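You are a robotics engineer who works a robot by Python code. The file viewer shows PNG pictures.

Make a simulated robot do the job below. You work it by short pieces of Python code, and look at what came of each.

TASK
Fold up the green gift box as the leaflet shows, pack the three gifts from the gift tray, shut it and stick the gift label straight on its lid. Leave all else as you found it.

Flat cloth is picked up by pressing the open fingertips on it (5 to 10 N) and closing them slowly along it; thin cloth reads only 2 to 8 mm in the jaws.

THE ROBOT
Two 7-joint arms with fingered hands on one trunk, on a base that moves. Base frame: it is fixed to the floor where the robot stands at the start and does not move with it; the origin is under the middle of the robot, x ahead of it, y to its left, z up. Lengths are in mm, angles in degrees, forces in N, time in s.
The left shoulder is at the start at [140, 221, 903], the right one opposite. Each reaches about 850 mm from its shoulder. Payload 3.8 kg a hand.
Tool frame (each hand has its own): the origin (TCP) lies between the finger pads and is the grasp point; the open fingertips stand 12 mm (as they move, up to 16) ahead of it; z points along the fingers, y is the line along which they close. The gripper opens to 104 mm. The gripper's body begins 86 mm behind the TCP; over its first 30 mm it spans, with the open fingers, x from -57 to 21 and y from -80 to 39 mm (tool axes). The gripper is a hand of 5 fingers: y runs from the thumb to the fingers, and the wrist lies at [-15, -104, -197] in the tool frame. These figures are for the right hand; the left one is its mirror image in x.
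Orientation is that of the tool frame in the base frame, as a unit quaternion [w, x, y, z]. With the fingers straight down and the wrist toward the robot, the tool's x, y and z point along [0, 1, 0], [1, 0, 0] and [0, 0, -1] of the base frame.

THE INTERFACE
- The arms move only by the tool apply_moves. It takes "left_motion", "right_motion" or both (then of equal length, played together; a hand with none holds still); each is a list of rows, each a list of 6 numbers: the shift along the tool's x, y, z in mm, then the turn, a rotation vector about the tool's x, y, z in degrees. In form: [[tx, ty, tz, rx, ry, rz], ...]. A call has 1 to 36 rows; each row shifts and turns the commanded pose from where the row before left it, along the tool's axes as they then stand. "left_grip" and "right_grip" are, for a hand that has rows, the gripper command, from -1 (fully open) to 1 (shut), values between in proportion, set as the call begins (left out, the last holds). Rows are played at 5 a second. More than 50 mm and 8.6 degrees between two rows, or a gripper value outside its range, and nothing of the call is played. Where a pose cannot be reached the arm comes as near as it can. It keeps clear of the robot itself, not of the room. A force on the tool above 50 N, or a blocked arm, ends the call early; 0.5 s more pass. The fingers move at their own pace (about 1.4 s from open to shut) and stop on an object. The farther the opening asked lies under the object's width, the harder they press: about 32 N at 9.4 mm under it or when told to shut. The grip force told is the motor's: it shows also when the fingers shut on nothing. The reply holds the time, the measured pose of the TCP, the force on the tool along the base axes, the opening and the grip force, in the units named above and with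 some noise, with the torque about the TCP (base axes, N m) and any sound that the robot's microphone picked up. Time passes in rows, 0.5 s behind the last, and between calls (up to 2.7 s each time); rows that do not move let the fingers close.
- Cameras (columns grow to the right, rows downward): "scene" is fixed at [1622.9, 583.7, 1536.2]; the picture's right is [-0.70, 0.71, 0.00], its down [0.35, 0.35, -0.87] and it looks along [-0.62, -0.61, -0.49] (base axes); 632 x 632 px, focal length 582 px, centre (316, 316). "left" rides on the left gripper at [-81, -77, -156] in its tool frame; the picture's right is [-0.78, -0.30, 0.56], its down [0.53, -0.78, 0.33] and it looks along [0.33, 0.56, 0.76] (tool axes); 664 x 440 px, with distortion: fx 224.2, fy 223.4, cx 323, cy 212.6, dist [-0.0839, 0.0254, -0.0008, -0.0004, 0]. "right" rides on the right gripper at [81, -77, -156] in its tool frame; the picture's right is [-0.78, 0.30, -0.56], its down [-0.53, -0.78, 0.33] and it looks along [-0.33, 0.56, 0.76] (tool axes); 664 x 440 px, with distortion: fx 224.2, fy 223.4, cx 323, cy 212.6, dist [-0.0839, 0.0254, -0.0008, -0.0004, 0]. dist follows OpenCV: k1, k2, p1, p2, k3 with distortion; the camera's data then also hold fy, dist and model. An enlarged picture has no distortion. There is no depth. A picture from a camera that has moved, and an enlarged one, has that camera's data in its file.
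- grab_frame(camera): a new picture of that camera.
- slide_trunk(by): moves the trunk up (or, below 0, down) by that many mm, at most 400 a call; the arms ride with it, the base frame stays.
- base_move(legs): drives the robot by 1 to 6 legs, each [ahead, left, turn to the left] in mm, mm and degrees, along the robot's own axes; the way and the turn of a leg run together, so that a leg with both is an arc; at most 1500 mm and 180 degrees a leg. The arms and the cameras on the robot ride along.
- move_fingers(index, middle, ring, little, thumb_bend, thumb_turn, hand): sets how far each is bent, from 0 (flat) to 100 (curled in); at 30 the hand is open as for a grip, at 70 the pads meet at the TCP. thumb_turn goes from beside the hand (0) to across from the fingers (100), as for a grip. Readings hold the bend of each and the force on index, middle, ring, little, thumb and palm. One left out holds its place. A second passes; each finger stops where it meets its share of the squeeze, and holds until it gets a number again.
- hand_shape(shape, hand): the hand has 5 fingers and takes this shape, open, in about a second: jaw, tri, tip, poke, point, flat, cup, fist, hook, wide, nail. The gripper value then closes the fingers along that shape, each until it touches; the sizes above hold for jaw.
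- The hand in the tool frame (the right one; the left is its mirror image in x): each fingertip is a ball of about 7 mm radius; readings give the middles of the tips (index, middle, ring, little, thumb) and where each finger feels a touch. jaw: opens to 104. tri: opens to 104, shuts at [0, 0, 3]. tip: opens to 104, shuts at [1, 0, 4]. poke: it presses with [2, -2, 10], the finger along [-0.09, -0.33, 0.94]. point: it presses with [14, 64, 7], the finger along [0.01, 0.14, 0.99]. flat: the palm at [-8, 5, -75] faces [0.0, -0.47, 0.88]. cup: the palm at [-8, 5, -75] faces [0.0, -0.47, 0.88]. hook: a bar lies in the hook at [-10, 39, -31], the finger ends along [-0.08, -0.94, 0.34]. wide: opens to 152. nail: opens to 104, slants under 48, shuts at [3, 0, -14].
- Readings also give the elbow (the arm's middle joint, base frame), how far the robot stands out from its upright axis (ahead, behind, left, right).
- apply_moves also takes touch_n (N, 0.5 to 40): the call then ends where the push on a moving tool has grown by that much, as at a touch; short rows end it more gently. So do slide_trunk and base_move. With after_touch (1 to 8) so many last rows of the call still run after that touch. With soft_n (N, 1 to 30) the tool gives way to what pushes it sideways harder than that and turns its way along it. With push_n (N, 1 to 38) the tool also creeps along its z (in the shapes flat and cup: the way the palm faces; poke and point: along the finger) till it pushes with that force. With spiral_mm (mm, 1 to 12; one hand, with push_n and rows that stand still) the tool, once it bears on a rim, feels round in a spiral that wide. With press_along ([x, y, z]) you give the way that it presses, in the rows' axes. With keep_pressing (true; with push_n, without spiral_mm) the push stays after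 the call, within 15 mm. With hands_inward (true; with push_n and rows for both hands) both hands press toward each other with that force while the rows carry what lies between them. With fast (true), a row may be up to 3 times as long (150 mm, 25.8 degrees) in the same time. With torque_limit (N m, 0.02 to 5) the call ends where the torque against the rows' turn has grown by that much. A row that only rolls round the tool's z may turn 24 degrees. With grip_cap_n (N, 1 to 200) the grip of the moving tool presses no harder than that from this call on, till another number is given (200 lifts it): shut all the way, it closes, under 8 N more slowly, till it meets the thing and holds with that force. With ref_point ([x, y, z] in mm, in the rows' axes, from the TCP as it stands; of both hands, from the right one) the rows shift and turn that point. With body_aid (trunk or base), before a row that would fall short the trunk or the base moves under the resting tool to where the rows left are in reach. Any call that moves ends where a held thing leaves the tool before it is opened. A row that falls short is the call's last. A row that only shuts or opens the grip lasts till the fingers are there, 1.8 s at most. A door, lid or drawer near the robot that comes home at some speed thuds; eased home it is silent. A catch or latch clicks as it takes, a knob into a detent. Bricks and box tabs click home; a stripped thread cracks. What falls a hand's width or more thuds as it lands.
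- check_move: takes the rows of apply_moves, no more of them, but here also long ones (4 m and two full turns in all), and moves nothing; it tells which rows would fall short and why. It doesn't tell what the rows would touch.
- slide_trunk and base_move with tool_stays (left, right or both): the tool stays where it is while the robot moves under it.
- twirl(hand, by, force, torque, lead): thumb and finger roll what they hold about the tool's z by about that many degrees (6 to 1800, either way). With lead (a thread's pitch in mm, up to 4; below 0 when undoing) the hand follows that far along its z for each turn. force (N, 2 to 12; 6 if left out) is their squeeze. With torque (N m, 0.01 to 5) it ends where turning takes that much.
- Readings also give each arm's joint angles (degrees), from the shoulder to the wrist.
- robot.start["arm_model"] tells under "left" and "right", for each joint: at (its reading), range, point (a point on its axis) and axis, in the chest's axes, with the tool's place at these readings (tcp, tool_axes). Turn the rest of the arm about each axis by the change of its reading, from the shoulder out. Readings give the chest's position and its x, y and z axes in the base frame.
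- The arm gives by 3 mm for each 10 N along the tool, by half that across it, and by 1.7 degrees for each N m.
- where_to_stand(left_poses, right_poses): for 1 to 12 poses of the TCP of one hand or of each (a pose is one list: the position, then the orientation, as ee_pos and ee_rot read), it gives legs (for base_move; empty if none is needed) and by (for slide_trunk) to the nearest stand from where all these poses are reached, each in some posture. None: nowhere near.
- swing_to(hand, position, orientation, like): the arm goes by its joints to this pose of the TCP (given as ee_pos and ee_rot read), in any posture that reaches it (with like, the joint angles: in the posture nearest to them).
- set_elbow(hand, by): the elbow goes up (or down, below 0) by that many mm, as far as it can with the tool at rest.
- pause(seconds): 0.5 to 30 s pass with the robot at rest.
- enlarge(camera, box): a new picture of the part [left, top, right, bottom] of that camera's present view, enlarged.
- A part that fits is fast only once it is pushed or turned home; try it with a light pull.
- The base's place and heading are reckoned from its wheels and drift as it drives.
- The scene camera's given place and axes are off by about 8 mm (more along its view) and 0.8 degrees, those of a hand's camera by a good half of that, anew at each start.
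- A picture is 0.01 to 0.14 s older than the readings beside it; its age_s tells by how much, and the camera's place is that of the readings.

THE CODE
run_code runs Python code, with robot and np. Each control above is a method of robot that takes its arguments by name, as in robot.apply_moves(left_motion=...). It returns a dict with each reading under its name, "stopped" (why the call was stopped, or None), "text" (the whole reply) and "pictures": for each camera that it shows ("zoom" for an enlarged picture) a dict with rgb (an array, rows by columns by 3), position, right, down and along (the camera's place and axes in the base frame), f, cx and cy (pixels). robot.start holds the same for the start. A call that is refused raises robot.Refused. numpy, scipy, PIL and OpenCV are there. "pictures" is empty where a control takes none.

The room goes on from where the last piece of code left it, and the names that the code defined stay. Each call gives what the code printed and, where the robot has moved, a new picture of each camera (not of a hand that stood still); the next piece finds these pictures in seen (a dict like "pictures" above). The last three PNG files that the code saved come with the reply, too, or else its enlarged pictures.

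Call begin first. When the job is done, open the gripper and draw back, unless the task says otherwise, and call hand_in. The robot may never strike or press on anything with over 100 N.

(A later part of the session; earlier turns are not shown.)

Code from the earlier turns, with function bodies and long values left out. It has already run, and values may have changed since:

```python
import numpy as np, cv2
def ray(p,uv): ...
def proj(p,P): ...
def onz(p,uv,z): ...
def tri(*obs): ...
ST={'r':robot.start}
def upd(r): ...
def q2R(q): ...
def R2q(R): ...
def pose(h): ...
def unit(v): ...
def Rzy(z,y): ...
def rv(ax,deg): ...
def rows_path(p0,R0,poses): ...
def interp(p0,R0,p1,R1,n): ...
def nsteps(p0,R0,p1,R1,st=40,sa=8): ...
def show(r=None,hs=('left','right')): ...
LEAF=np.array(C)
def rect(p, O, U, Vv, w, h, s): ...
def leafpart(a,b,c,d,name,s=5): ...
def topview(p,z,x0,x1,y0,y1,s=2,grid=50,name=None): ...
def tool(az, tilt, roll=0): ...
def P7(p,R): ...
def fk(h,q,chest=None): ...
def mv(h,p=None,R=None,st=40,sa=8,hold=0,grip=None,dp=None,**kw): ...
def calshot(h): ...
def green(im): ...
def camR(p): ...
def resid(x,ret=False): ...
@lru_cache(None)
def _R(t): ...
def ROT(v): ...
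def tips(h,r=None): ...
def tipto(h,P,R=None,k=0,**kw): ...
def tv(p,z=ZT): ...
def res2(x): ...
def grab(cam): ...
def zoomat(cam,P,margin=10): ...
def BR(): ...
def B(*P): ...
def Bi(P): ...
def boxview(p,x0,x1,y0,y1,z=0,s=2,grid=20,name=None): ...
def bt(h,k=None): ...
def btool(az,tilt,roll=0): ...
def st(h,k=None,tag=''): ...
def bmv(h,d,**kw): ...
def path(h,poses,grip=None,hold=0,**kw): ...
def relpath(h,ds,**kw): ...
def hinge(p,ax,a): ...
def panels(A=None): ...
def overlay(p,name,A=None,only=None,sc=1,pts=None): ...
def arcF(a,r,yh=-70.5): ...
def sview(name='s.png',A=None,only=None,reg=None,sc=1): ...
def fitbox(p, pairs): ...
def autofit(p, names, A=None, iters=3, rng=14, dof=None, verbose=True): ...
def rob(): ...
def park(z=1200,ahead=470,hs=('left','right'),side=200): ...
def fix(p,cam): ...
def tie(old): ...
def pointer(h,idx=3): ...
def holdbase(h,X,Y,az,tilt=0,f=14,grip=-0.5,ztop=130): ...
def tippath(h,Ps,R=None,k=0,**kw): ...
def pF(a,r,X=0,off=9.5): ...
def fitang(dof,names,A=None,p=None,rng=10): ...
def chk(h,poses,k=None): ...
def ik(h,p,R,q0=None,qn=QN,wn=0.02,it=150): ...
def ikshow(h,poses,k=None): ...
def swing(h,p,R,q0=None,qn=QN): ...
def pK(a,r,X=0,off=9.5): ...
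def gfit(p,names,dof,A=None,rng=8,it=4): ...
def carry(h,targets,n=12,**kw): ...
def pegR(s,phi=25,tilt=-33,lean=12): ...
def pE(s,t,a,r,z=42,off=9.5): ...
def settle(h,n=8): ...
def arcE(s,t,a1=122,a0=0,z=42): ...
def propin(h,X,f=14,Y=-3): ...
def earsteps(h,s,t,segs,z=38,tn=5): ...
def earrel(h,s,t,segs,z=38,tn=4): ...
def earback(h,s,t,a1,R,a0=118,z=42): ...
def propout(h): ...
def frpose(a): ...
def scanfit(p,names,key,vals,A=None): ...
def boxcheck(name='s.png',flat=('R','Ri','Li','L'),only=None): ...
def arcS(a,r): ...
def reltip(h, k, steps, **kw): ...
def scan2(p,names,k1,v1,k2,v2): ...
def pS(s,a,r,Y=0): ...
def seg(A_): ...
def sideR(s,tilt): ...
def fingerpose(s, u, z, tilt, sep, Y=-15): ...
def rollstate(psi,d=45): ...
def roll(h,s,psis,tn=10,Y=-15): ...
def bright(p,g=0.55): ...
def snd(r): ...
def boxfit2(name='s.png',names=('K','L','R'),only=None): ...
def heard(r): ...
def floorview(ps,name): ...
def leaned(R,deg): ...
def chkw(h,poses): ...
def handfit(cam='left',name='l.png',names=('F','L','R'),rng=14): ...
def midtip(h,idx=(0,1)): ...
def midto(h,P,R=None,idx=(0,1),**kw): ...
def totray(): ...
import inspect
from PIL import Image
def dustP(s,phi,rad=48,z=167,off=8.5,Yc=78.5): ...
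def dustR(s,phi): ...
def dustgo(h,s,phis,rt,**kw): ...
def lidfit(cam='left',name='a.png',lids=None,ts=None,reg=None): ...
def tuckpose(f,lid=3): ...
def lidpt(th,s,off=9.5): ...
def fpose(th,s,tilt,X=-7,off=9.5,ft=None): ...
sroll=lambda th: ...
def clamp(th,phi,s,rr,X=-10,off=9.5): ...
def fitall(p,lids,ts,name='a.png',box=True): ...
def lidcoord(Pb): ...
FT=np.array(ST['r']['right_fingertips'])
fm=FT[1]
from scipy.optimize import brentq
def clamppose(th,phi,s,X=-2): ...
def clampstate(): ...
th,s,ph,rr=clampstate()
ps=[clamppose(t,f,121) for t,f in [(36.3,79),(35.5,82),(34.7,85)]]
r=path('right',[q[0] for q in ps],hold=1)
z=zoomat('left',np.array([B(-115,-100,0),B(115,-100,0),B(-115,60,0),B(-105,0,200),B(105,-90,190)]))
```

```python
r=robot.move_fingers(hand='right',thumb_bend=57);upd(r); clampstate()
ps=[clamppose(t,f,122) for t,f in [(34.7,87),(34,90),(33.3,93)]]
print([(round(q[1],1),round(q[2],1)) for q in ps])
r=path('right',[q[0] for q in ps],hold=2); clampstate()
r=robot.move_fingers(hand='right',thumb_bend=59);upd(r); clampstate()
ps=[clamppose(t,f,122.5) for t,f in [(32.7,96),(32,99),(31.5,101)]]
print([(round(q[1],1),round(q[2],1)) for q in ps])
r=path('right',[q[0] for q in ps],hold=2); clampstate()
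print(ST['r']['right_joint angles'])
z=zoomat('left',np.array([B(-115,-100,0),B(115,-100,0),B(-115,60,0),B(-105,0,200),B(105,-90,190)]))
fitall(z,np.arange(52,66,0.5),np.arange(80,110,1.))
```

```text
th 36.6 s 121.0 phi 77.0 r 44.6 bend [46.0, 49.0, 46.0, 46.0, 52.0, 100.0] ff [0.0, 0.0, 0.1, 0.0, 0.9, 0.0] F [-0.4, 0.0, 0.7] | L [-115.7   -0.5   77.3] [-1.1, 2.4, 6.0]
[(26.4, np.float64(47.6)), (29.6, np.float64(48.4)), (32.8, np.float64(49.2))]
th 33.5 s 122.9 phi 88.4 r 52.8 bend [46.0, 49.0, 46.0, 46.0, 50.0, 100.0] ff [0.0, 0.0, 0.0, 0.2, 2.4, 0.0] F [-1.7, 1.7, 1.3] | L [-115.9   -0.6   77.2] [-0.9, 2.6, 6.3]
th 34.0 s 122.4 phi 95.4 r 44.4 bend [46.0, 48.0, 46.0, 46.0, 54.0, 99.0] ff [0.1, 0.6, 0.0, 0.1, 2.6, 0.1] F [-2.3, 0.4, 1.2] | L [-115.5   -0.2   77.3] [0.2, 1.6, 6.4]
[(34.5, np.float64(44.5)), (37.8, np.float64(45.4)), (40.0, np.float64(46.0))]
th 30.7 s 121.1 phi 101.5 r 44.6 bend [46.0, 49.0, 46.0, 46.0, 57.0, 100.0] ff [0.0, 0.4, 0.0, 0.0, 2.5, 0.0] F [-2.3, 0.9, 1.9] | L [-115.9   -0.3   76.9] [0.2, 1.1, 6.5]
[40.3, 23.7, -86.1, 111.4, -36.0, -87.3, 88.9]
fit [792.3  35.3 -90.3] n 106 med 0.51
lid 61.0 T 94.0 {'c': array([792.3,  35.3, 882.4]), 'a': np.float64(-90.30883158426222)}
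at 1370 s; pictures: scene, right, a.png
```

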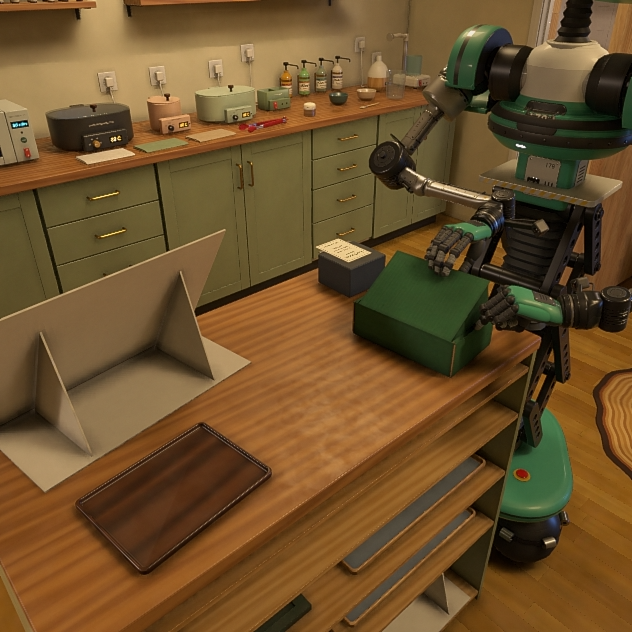

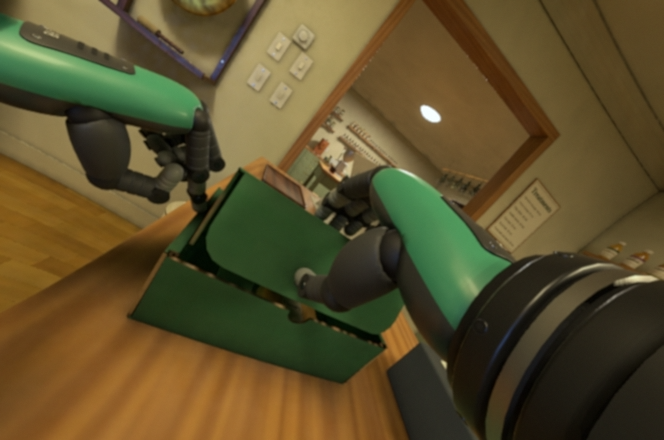

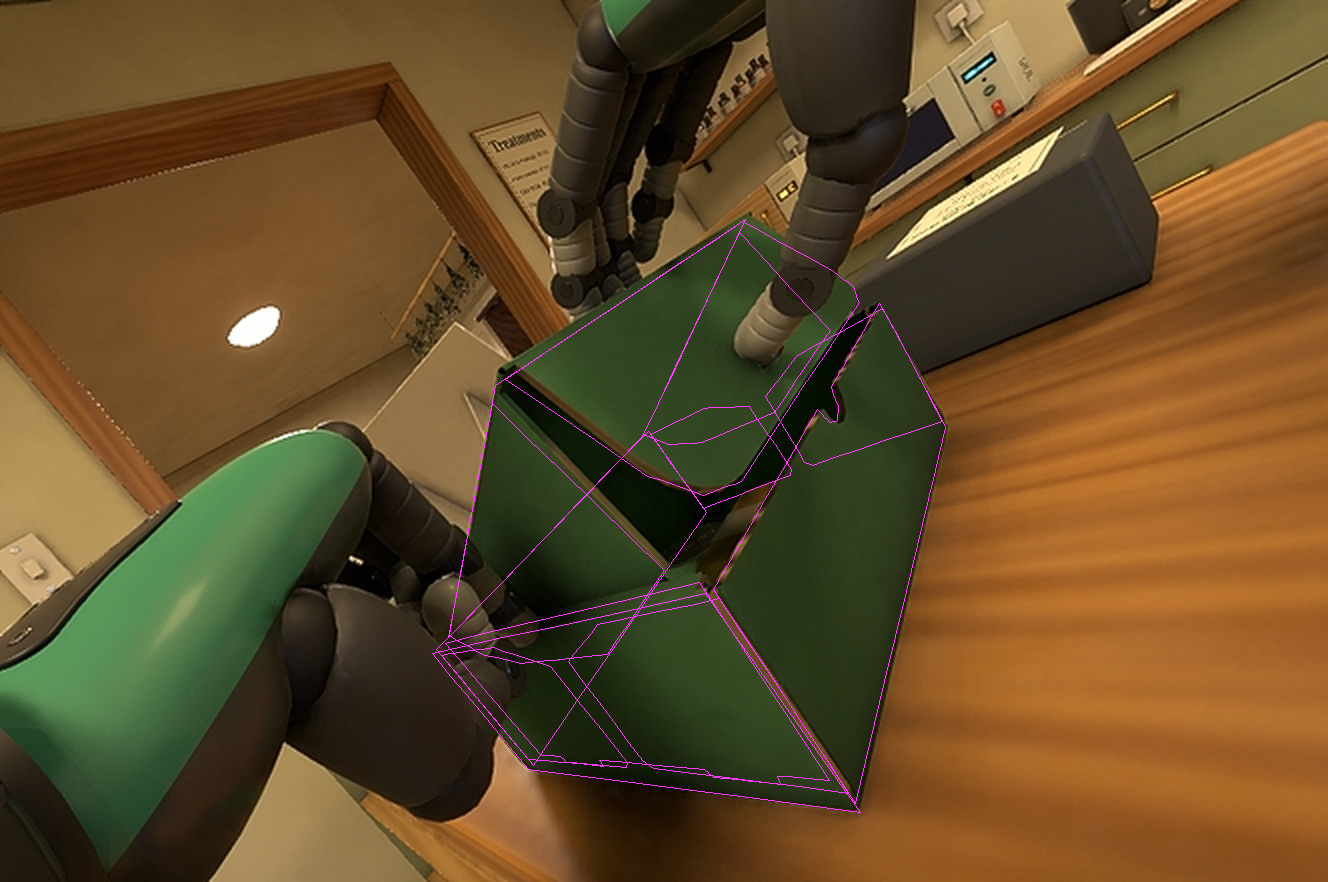

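```python
clampstate()
r=robot.move_fingers(hand='right',thumb_bend=62);upd(r); th,s,ph,rr=clampstate()
ps=[clamppose(t,f,s+0.5,X=Bi(tips('right')[1])[0]) for t,f in [(30.3,99),(30,102),(29.7,104)]]
print([(round(q[1],1),round(q[2],1)) for q in ps])
r=path('right',[q[0] for q in ps],hold=2); clampstate()
z=zoomat('left',np.array([B(-115,-100,0),B(115,-100,0),B(-115,60,0),B(-105,0,200),B(105,-90,190)]))
fitall(z,np.arange(52,66,0.5),np.arange(85,112,0.5))
clampstate()
z=zoomat('right',np.array([B(-115,-80,40),B(115,-80,40),B(-115,-50,150),B(105,-50,150)]))
Image.fromarray(bright(z)['rgb']).resize((1328,880)).save('b.png')
```

```text
th 29.7 s 124.8 phi 96.3 r 44.2 bend [46.0, 49.0, 46.0, 46.0, 57.0, 100.0] ff [0.0, 0.4, 0.0, 0.0, 2.5, 0.0] F [-2.3, 0.9, 1.9] | L [-119.1   -0.6   76.9] [0.2, 1.1, 6.5]
th 29.7 s 127.0 phi 99.6 r 38.7 bend [46.0, 49.0, 46.0, 46.0, 60.0, 99.0] ff [0.0, 1.1, 0.0, 0.1, 3.0, 0.0] F [-1.9, -1.4, 1.1] | L [-118.9   -0.4   77. ] [0.1, 3.1, 8.0]
[(40.6, np.float64(39.3)), (43.5, np.float64(39.9)), (45.5, np.float64(40.4))]
th 30.3 s 128.1 phi 104.4 r 40.4 bend [46.0, 50.0, 46.0, 46.0, 63.0, 100.0] ff [0.0, 0.8, 0.0, 0.1, 3.4, 0.0] F [-2.4, 0.5, 1.4] | L [-118.9    0.1   75.4] [0.5, 3.2, 5.8]
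fit [794.   34.5 -89.6] n 111 med 0.51
lid 61.5 T 100.5 {'c': array([794. ,  34.5, 882.4]), 'a': np.float64(-89.55271668296123)}
th 30.0 s 129.4 phi 102.5 r 40.2 bend [46.0, 50.0, 46.0, 46.0, 63.0, 100.0] ff [0.0, 0.8, 0.0, 0.1, 3.4, 0.0] F [-2.4, 0.5, 1.4] | L [-119.7    0.    75.4] [0.5, 3.2, 5.8]
at 1372 s; pictures: scene, right, a.png, b.png
```

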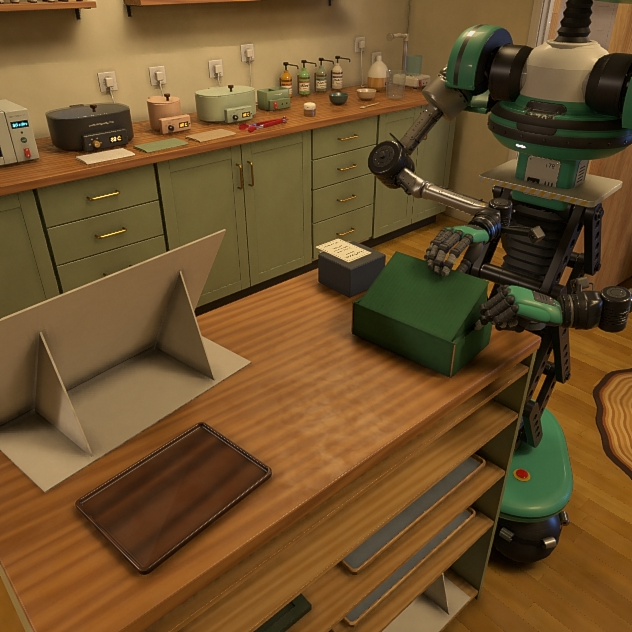

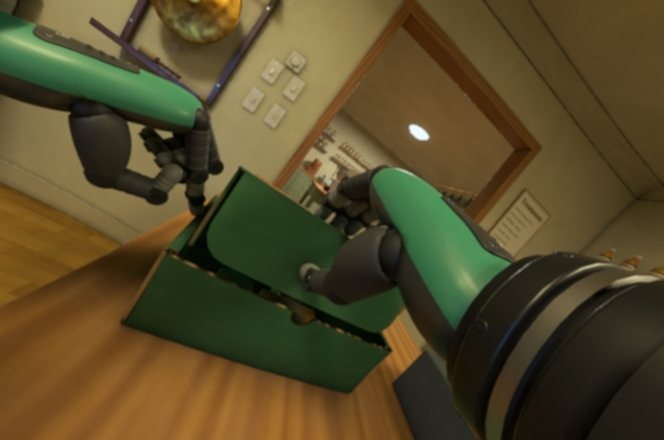

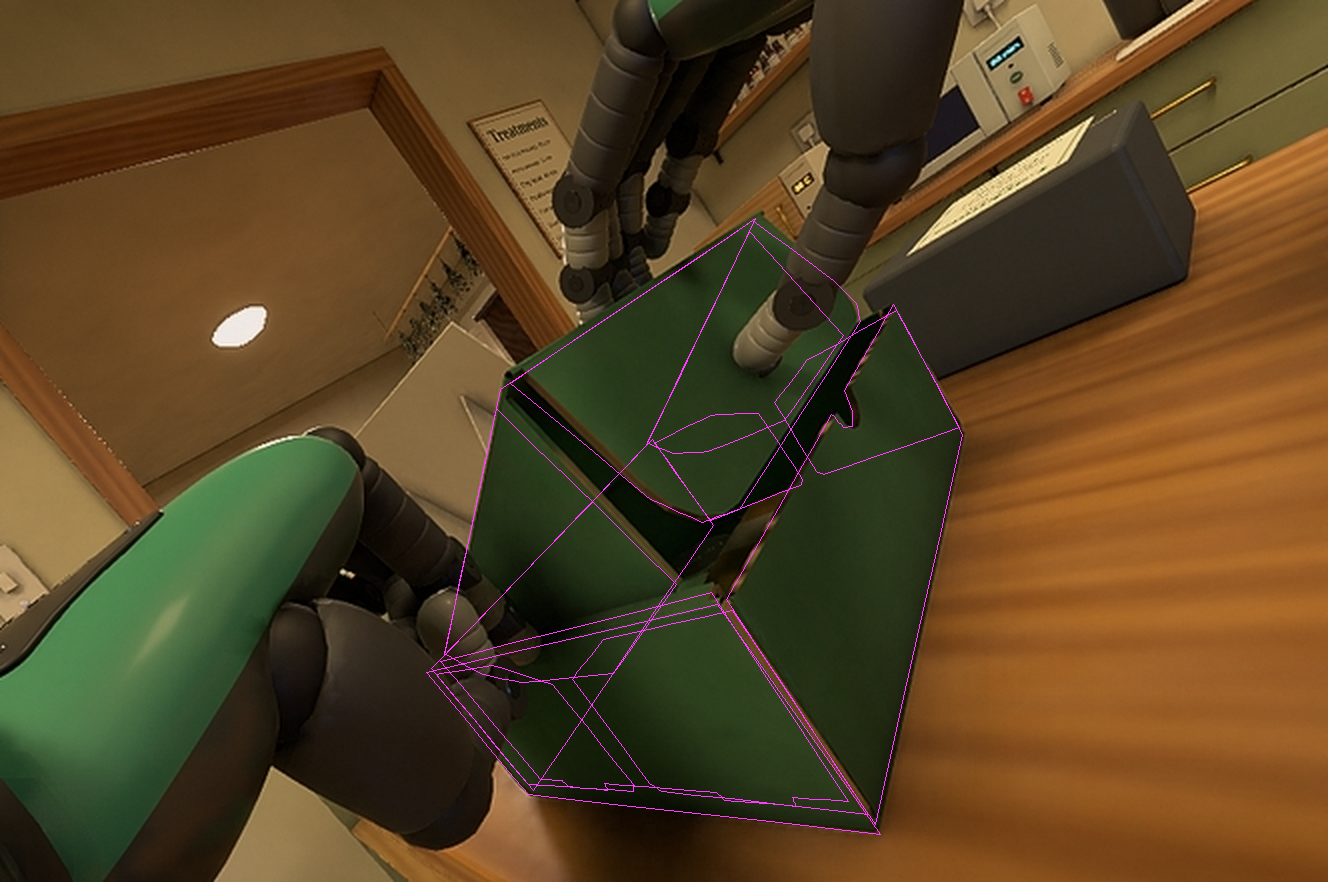

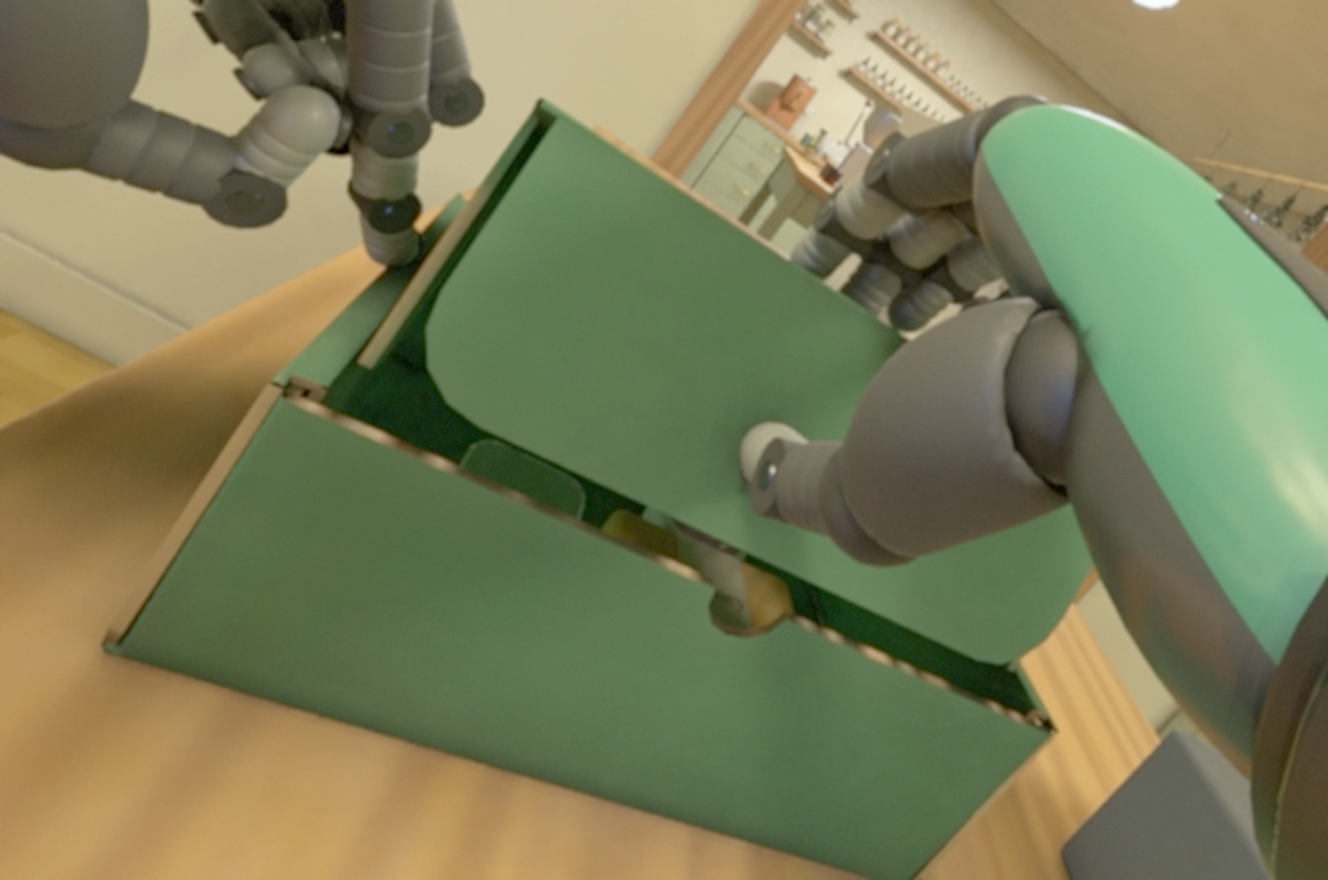

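```python
th,s,ph,rr=clampstate(); X_=Bi(tips('right')[1])[0]
ps=[clamppose(t,f,s,X=X_) for t,f in [(29,104),(27.5,104),(26,103.5),(24.5,103),(23,102),(22,101)]]
print([(round(q[1],1),round(q[2],1)) for q in ps])
print(chkw('right',[q[0] for q in ps]))
r=path('right',[q[0] for q in ps],hold=2,touch_n=5); print(r['stopped']); clampstate()
z=zoomat('left',np.array([B(-115,-100,0),B(115,-100,0),B(-115,60,0),B(-105,0,200),B(105,-90,190)]))
Image.fromarray(bright(z)['rgb']).resize((1328,880)).save('a.png')
z=zoomat('right',np.array([B(-115,-80,40),B(115,-80,40),B(-115,-50,150),B(105,-50,150)]))
Image.fromarray(bright(z)['rgb']).resize((1328,880)).save('b.png')
```

```text
th 30.0 s 129.4 phi 102.5 r 40.2 bend [46.0, 50.0, 46.0, 46.0, 63.0, 100.0] ff [0.0, 0.8, 0.0, 0.1, 3.4, 0.0] F [-2.4, 0.5, 1.4] | L [-119.7    0.    75.4] [0.5, 3.2, 5.8]
[(48.2, np.float64(40.7)), (49.7, np.float64(40.7)), (50.7, np.float64(40.6)), (51.8, np.float64(40.5)), (52.4, np.float64(40.3)), (52.6, np.float64(40.1))]
every row is in reach
True
None
th 21.5 s 127.7 phi 103.0 r 40.2 bend [46.0, 50.0, 46.0, 46.0, 63.0, 100.0] ff [0.1, 1.4, 0.0, 0.1, 2.2, 0.0] F [-1.2, -0.4, 1.2] | L [-120.7   -0.    76.4] [-0.3, 2.3, 8.0]
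at 1374 s; pictures: scene, right, a.png, b.png
```

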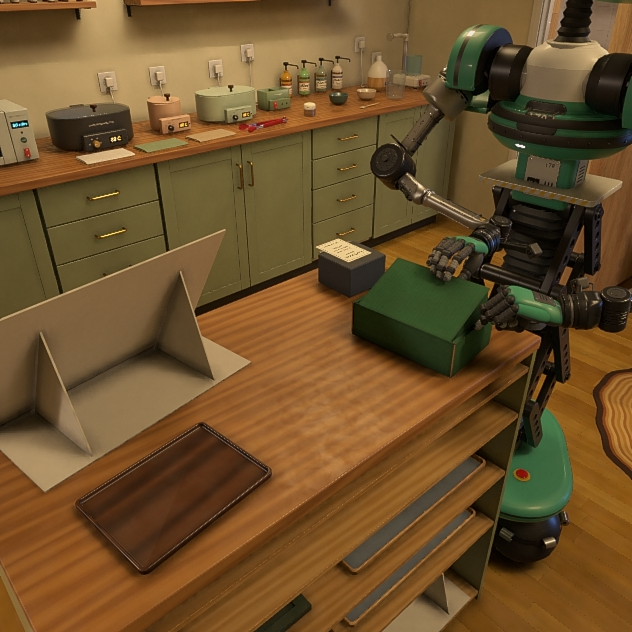

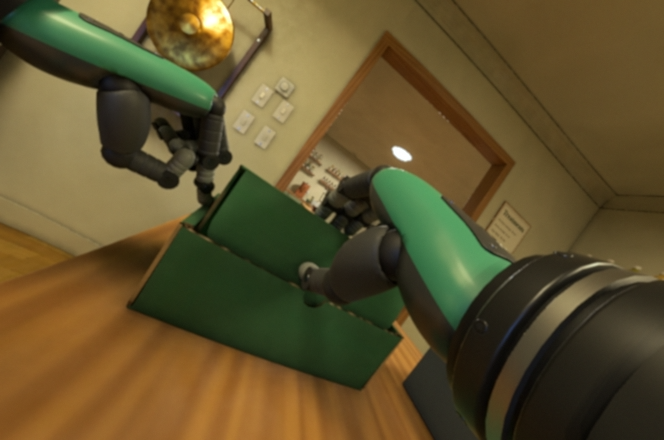

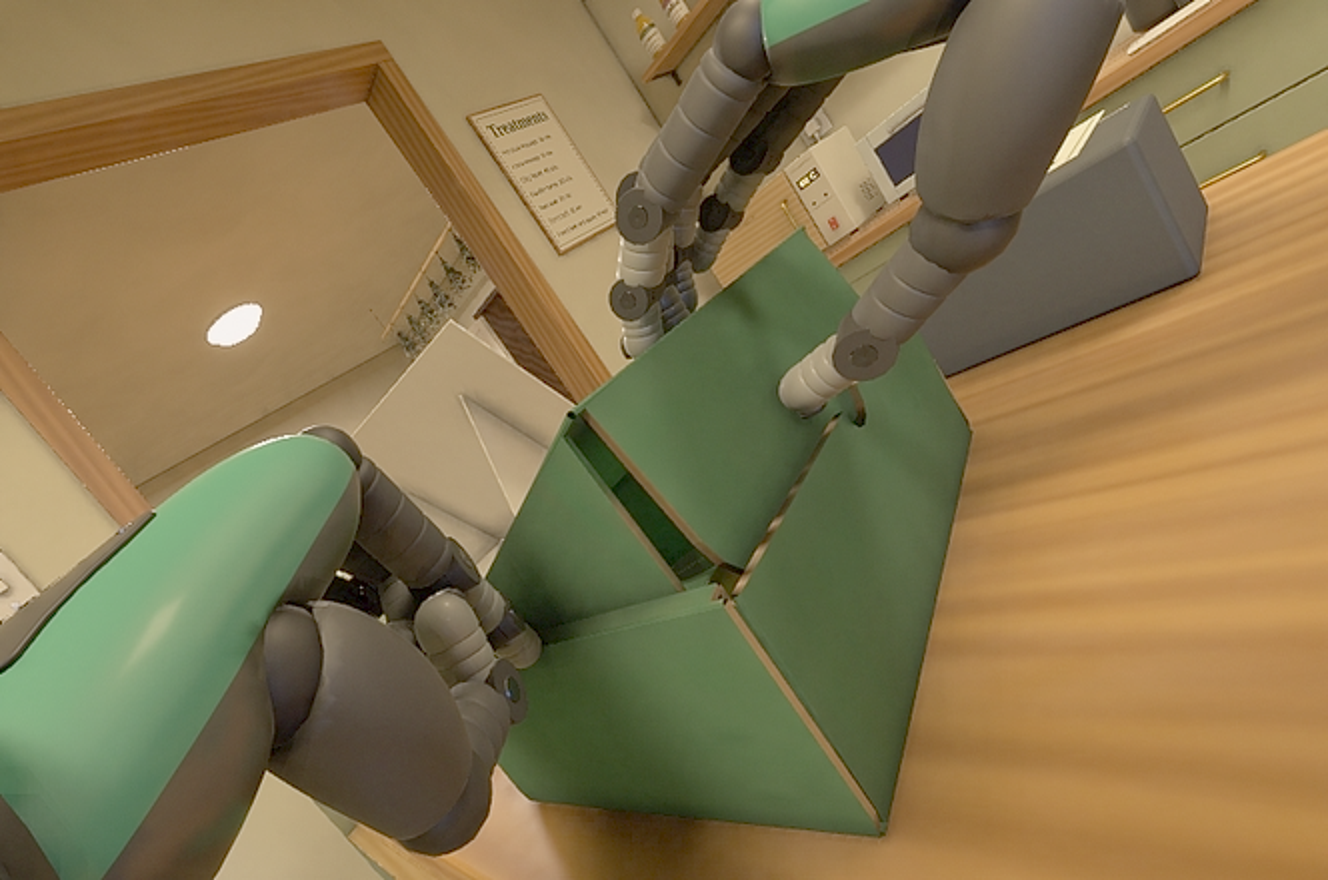

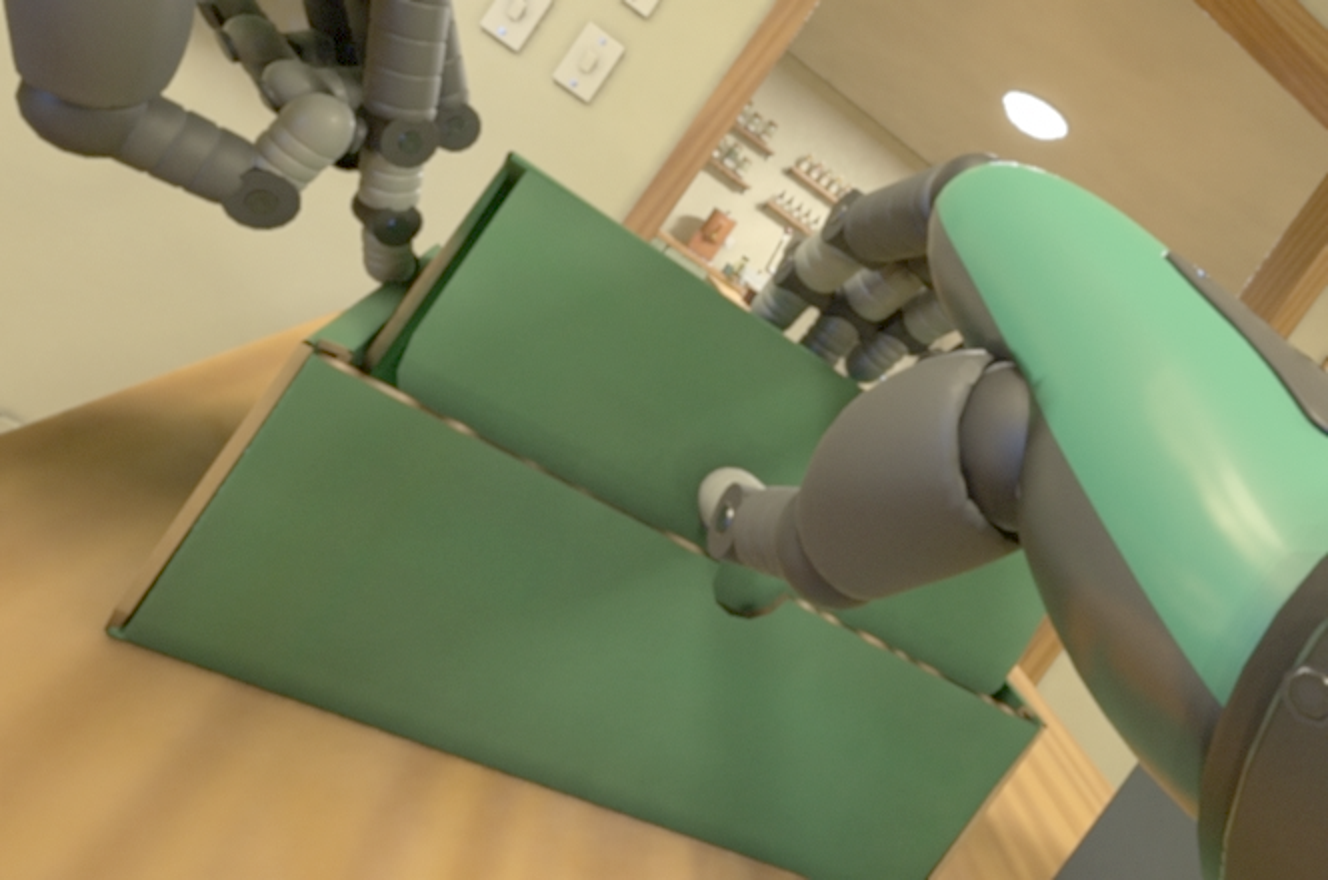

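```python
FT=np.array(ST['r']['right_fingertips']); fm=FT[1]
ps=[fpose(t,s_,tl,X=X_,ft=fm) for t,s_,tl in [(21.5,127.3,46),(21,126.5,39),(19.5,126,32),(17,125,26),(14,124.5,20),(11,124,16),(8,124,14)]]
r=path('right',ps,hold=1); print(r['stopped']); clampstate()
z=zoomat('left',np.array([B(-115,-100,0),B(115,-100,0),B(-115,60,0),B(-105,0,160),B(105,-90,150)]))
Image.fromarray(bright(z)['rgb']).resize((1328,880)).save('a.png')
ps=[fpose(t,124,14,X=X_,ft=fm) for t in (7,6,5,4,3,2,1,0,-1,-2)]
r=path('right',ps,touch_n=4); print(r['stopped']); clampstate()
z=zoomat('left',np.array([B(-115,-100,0),B(115,-100,0),B(-115,60,0),B(-105,0,160),B(105,-90,150)]))
Image.fromarray(bright(z)['rgb']).resize((1328,880)).save('b.png')
z=zoomat('scene',np.array([B(-130,-90,0),B(130,80,0),B(-130,80,0),B(-130,-90,120),B(130,0,120)]))
Image.fromarray(bright(z)['rgb']).save('c.png')
```

```text
stopped in row 4 (right hand): the held thing left the tool; the commanded pose is now the measured one
th 21.6 s 127.3 phi 92.5 r 35.6 bend [46.0, 51.0, 46.0, 46.0, 64.0, 100.0] ff [0.0, 0.3, 0.1, 0.0, 0.1, 0.1] F [0.2, 0.2, 0.3] | L [-120.1   -1.4   75.3] [-0.8, 1.8, 8.5]
None
th -0.9 s 126.4 phi 20.9 r 32.2 bend [46.0, 51.0, 46.0, 46.0, 64.0, 100.0] ff [0.0, 3.8, 0.0, 0.1, 0.0, 0.1] F [0.3, -0.8, 3.8] | L [-119.9   -1.2   75.4] [0.5, 2.4, 6.3]
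at 1378 s; pictures: scene, right, a.png, b.png, c.png
```

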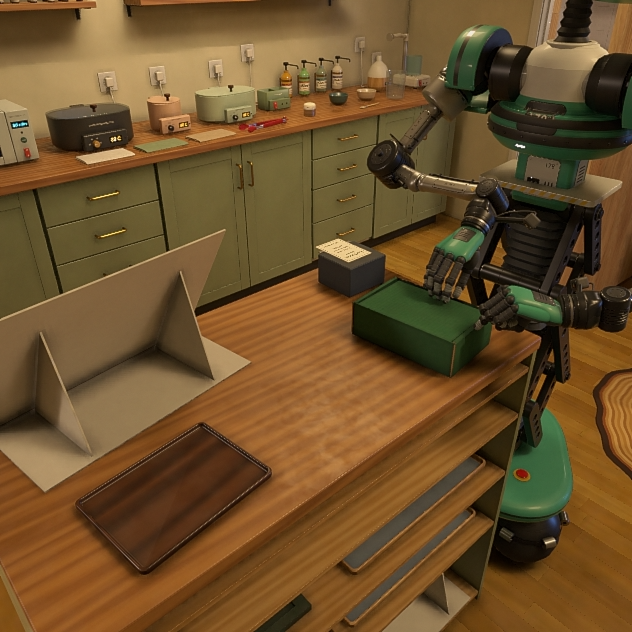

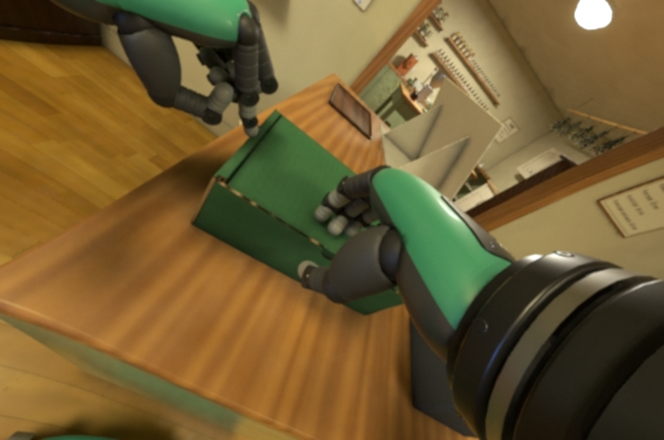

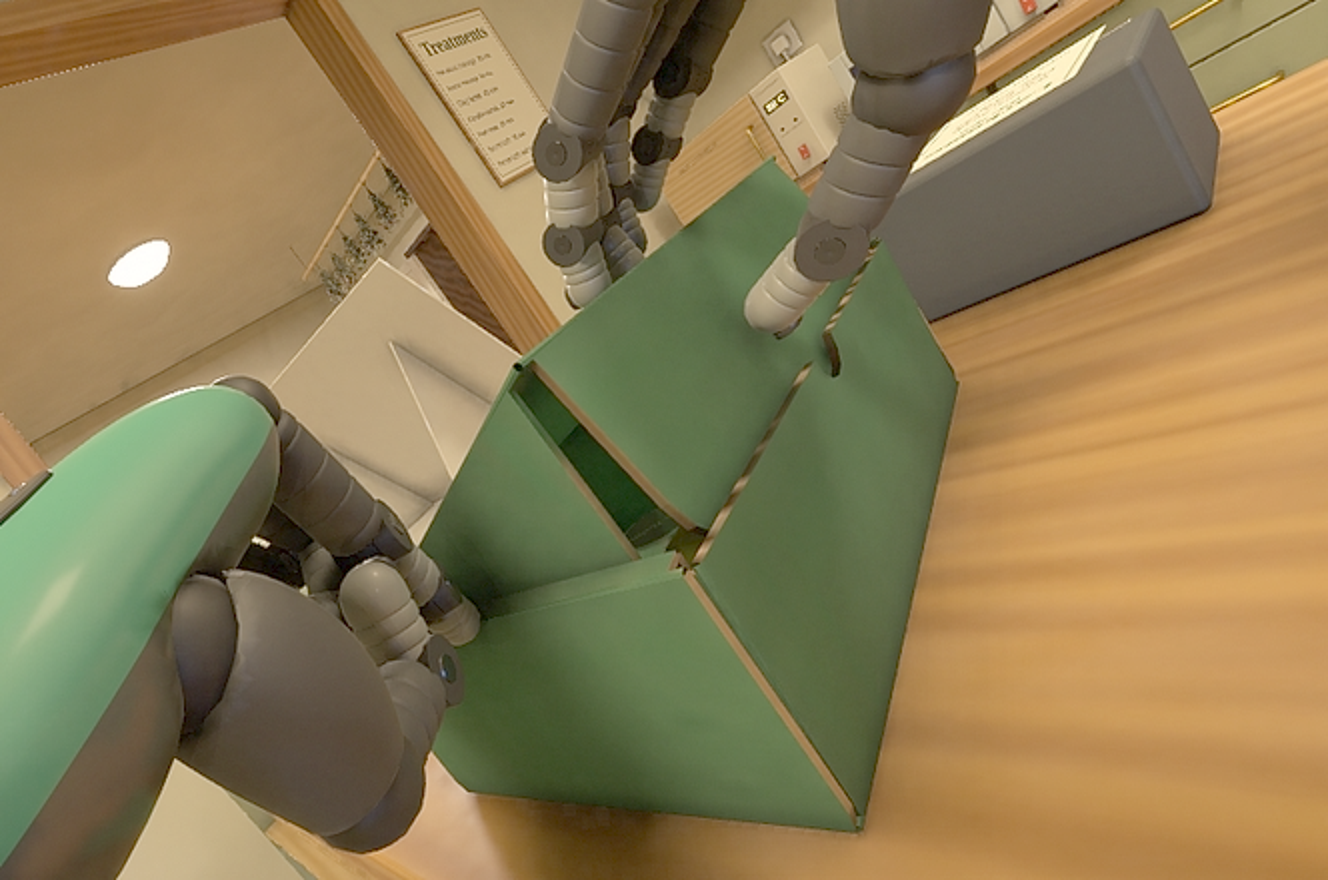

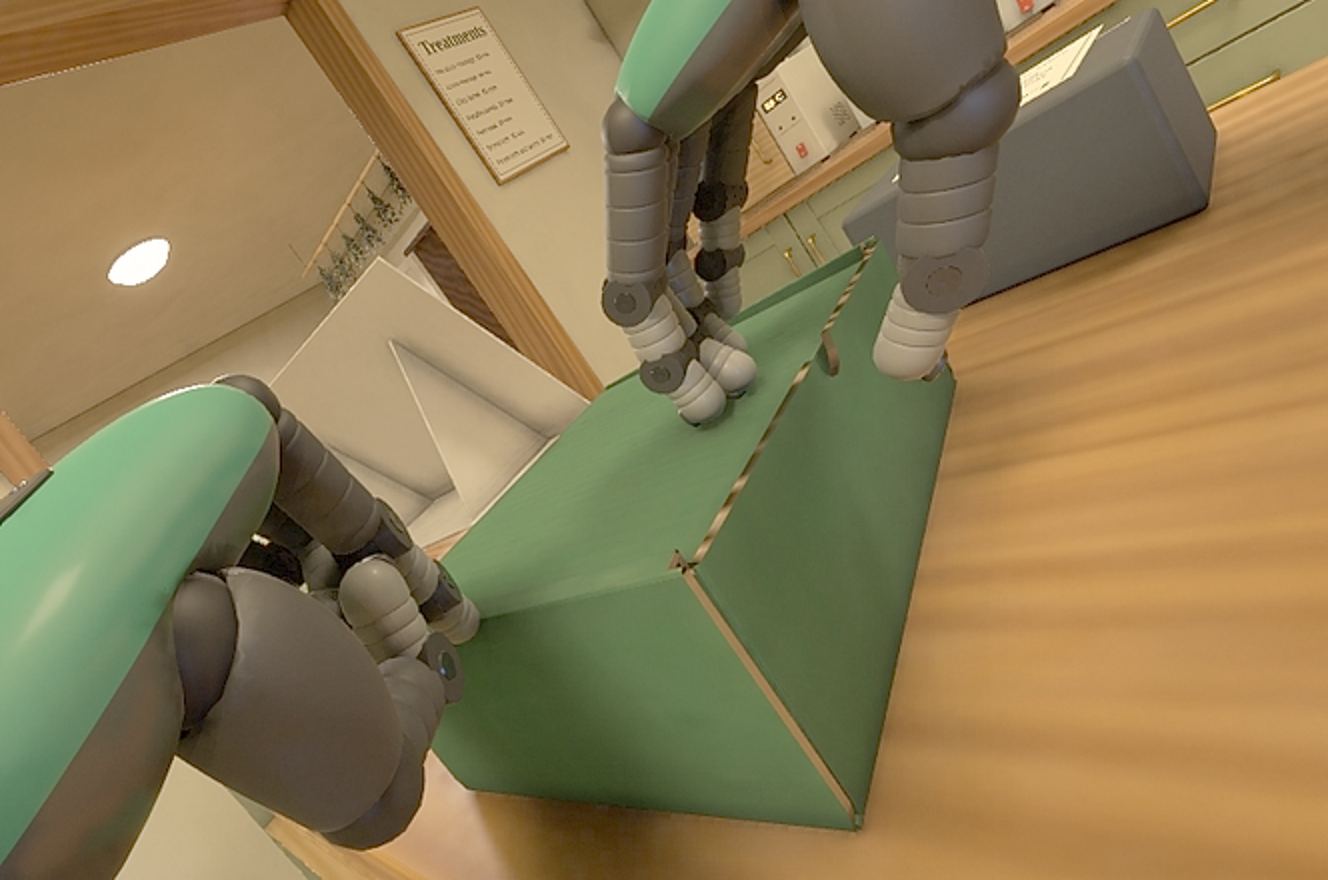

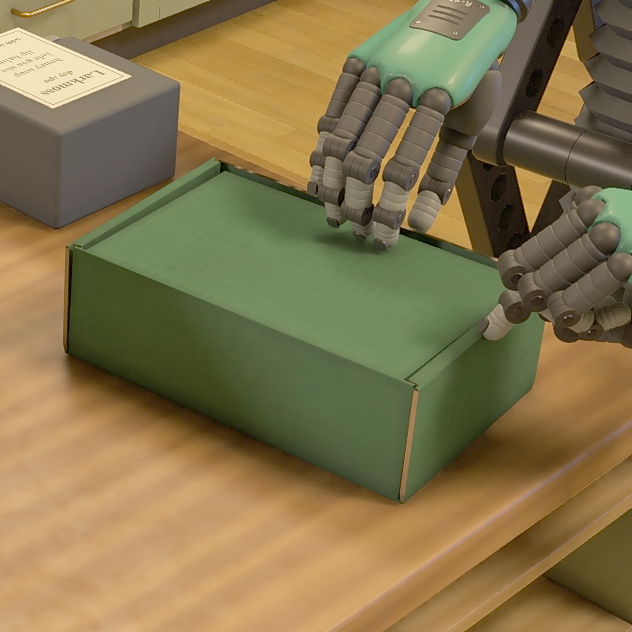

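```python
r=robot.pause(seconds=6);upd(r); print(r['right_ft_force'])
r=mv('right',dp=np.array([0,0,8.]),st=2,hold=2); print(r['right_finger forces'],r['stopped'])
r=mv('right',dp=np.array([0,0,50.]),st=10); print(r['right_finger forces'],r['stopped'])
r=mv('left',dp=np.array([0,6,30.]),st=6)
r=mv('right',B(60,-60,220),btool(90,10),st=25)
r=mv('left',B(-190,-10,170),btool(45,30),st=20,hold=2)
r=robot.pause(seconds=3);upd(r)
show()
z=zoomat('left',np.array([B(-125,-85,0),B(125,-85,0),B(-125,85,0),B(-115,80,100),B(115,80,100)]))
Image.fromarray(bright(z)['rgb']).resize((1328,880)).save('b.png')
z=zoomat('scene',np.array([B(-130,-90,0),B(130,80,0),B(-130,80,0),B(-130,-90,100),B(130,0,100)]))
Image.fromarray(bright(z)['rgb']).save('c.png')
```

```text
[-0.2, -0.8, 3.8]
[0.0, 0.1, 0.0, 0.1, 0.0, 0.0] None
[0.1, 0.0, 0.0, 0.1, 0.0, 0.0] None
t=1394.7 stopped=None
 left p=[ 783.2  223.3 1051.6] z=[0.36, -0.35, -0.86] y=[0.61, -0.61, 0.5] F=[ 0.   0.2 -0.3] open=0.0 gf=0.0 ff=[0.  0.  0.  0.1 0.  0. ]
 right p=[ 734.8  -25.9 1102.1] z=[0.17, 0.0, -0.99] y=[0.99, 0.0, 0.17] F=[-0.1  0.1 -0.4] open=39.9 gf=0.2 ff=[0.  0.1 0.  0.  0.  0.1]
at 1395 s; pictures: scene, right, left, b.png, c.png
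```

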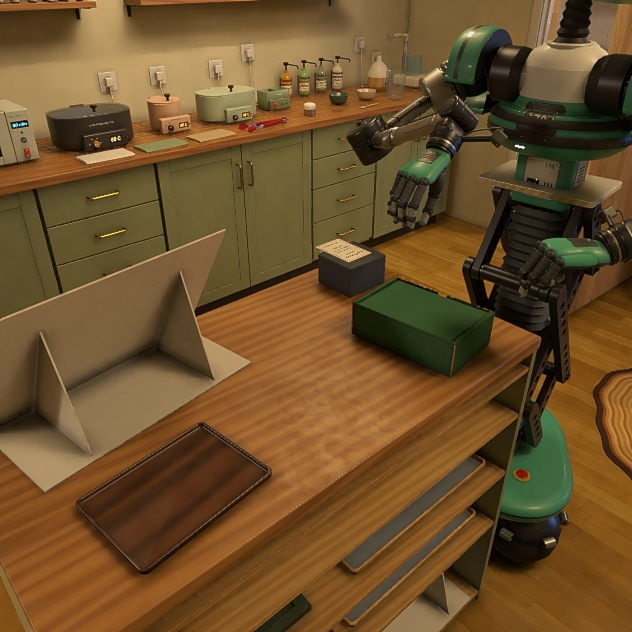

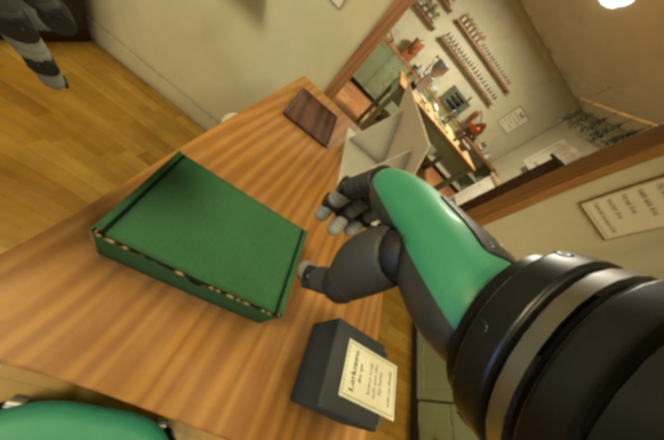

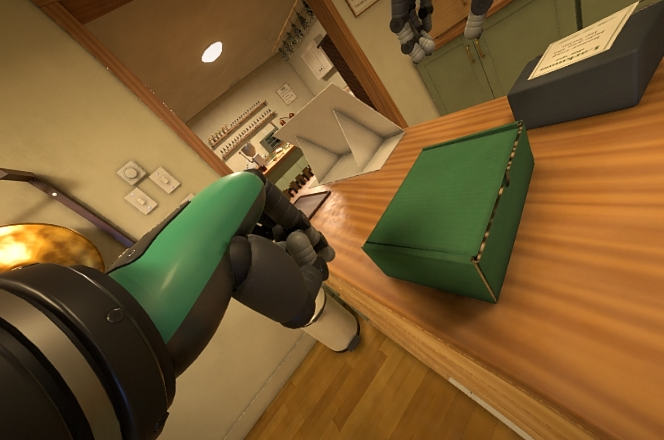

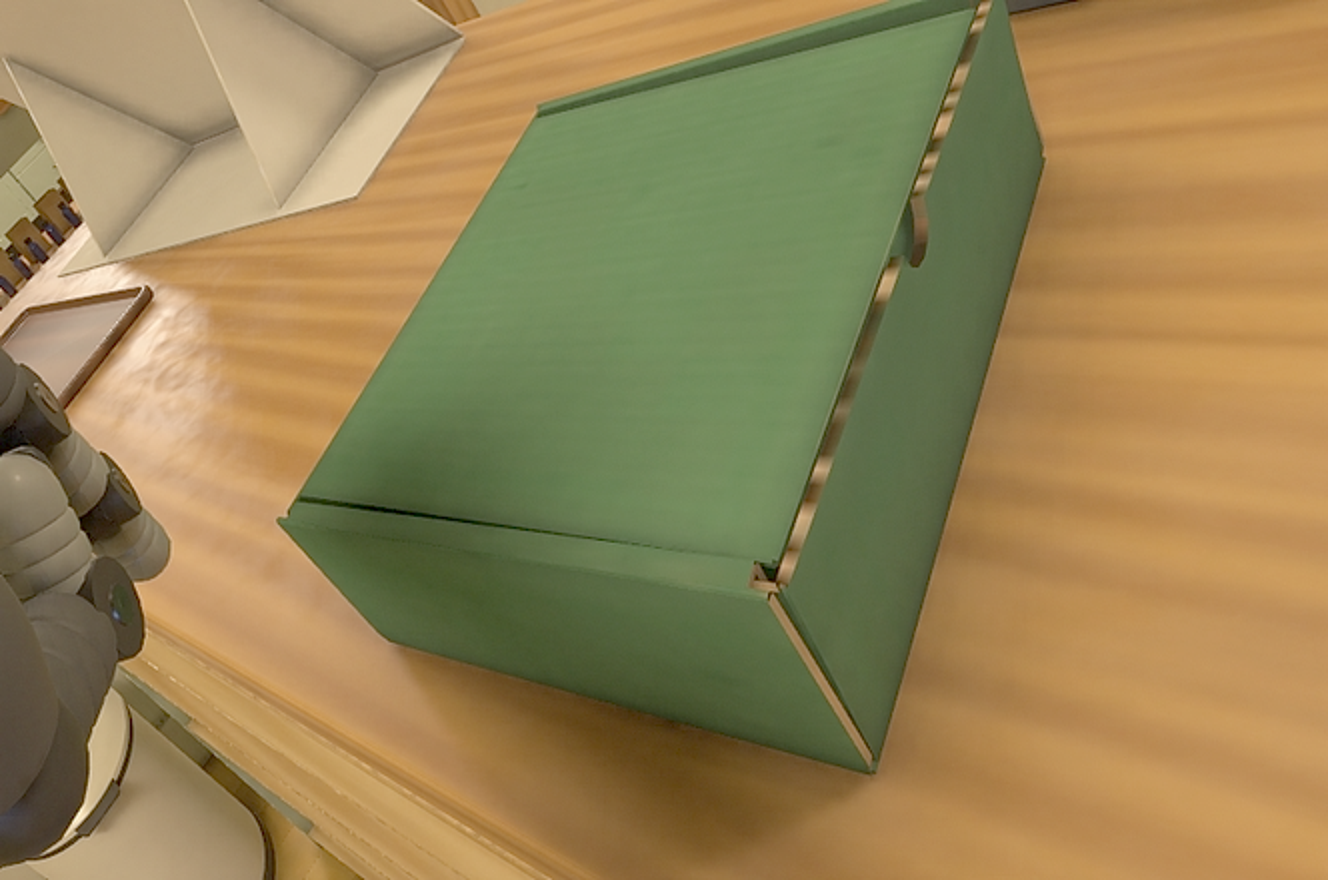

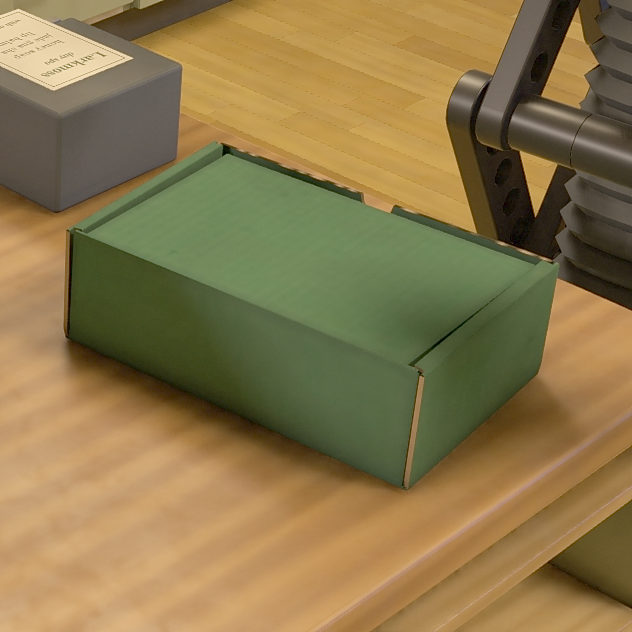

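```python
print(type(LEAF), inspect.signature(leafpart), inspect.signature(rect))
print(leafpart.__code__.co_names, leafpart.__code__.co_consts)
print(LEAF if not hasattr(LEAF,'keys') else {k:v for k,v in LEAF.items()})
import os; print(os.listdir('.'))
```

```text
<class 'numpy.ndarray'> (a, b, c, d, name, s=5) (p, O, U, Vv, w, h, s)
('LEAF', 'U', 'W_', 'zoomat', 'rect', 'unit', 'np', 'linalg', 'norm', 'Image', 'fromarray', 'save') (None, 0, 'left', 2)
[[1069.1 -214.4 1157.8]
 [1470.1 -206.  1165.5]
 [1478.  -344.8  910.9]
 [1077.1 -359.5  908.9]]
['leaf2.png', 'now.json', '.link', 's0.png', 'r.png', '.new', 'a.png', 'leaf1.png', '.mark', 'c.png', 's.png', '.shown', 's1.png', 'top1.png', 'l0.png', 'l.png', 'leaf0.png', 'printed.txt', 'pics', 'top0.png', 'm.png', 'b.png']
at 1395 s; pictures: none, as the robot has not moved
```

```python
for i,n in enumerate(['leaf0.png','leaf1.png','leaf2.png']):
    im=Image.open(n); print(n,im.size); im.save('abc'[i]+'.png')
```

```text
leaf0.png (1083, 677)
leaf1.png (1083, 922)
leaf2.png (1043, 893)
at 1395 s; pictures: a.png, b.png, c.png
```

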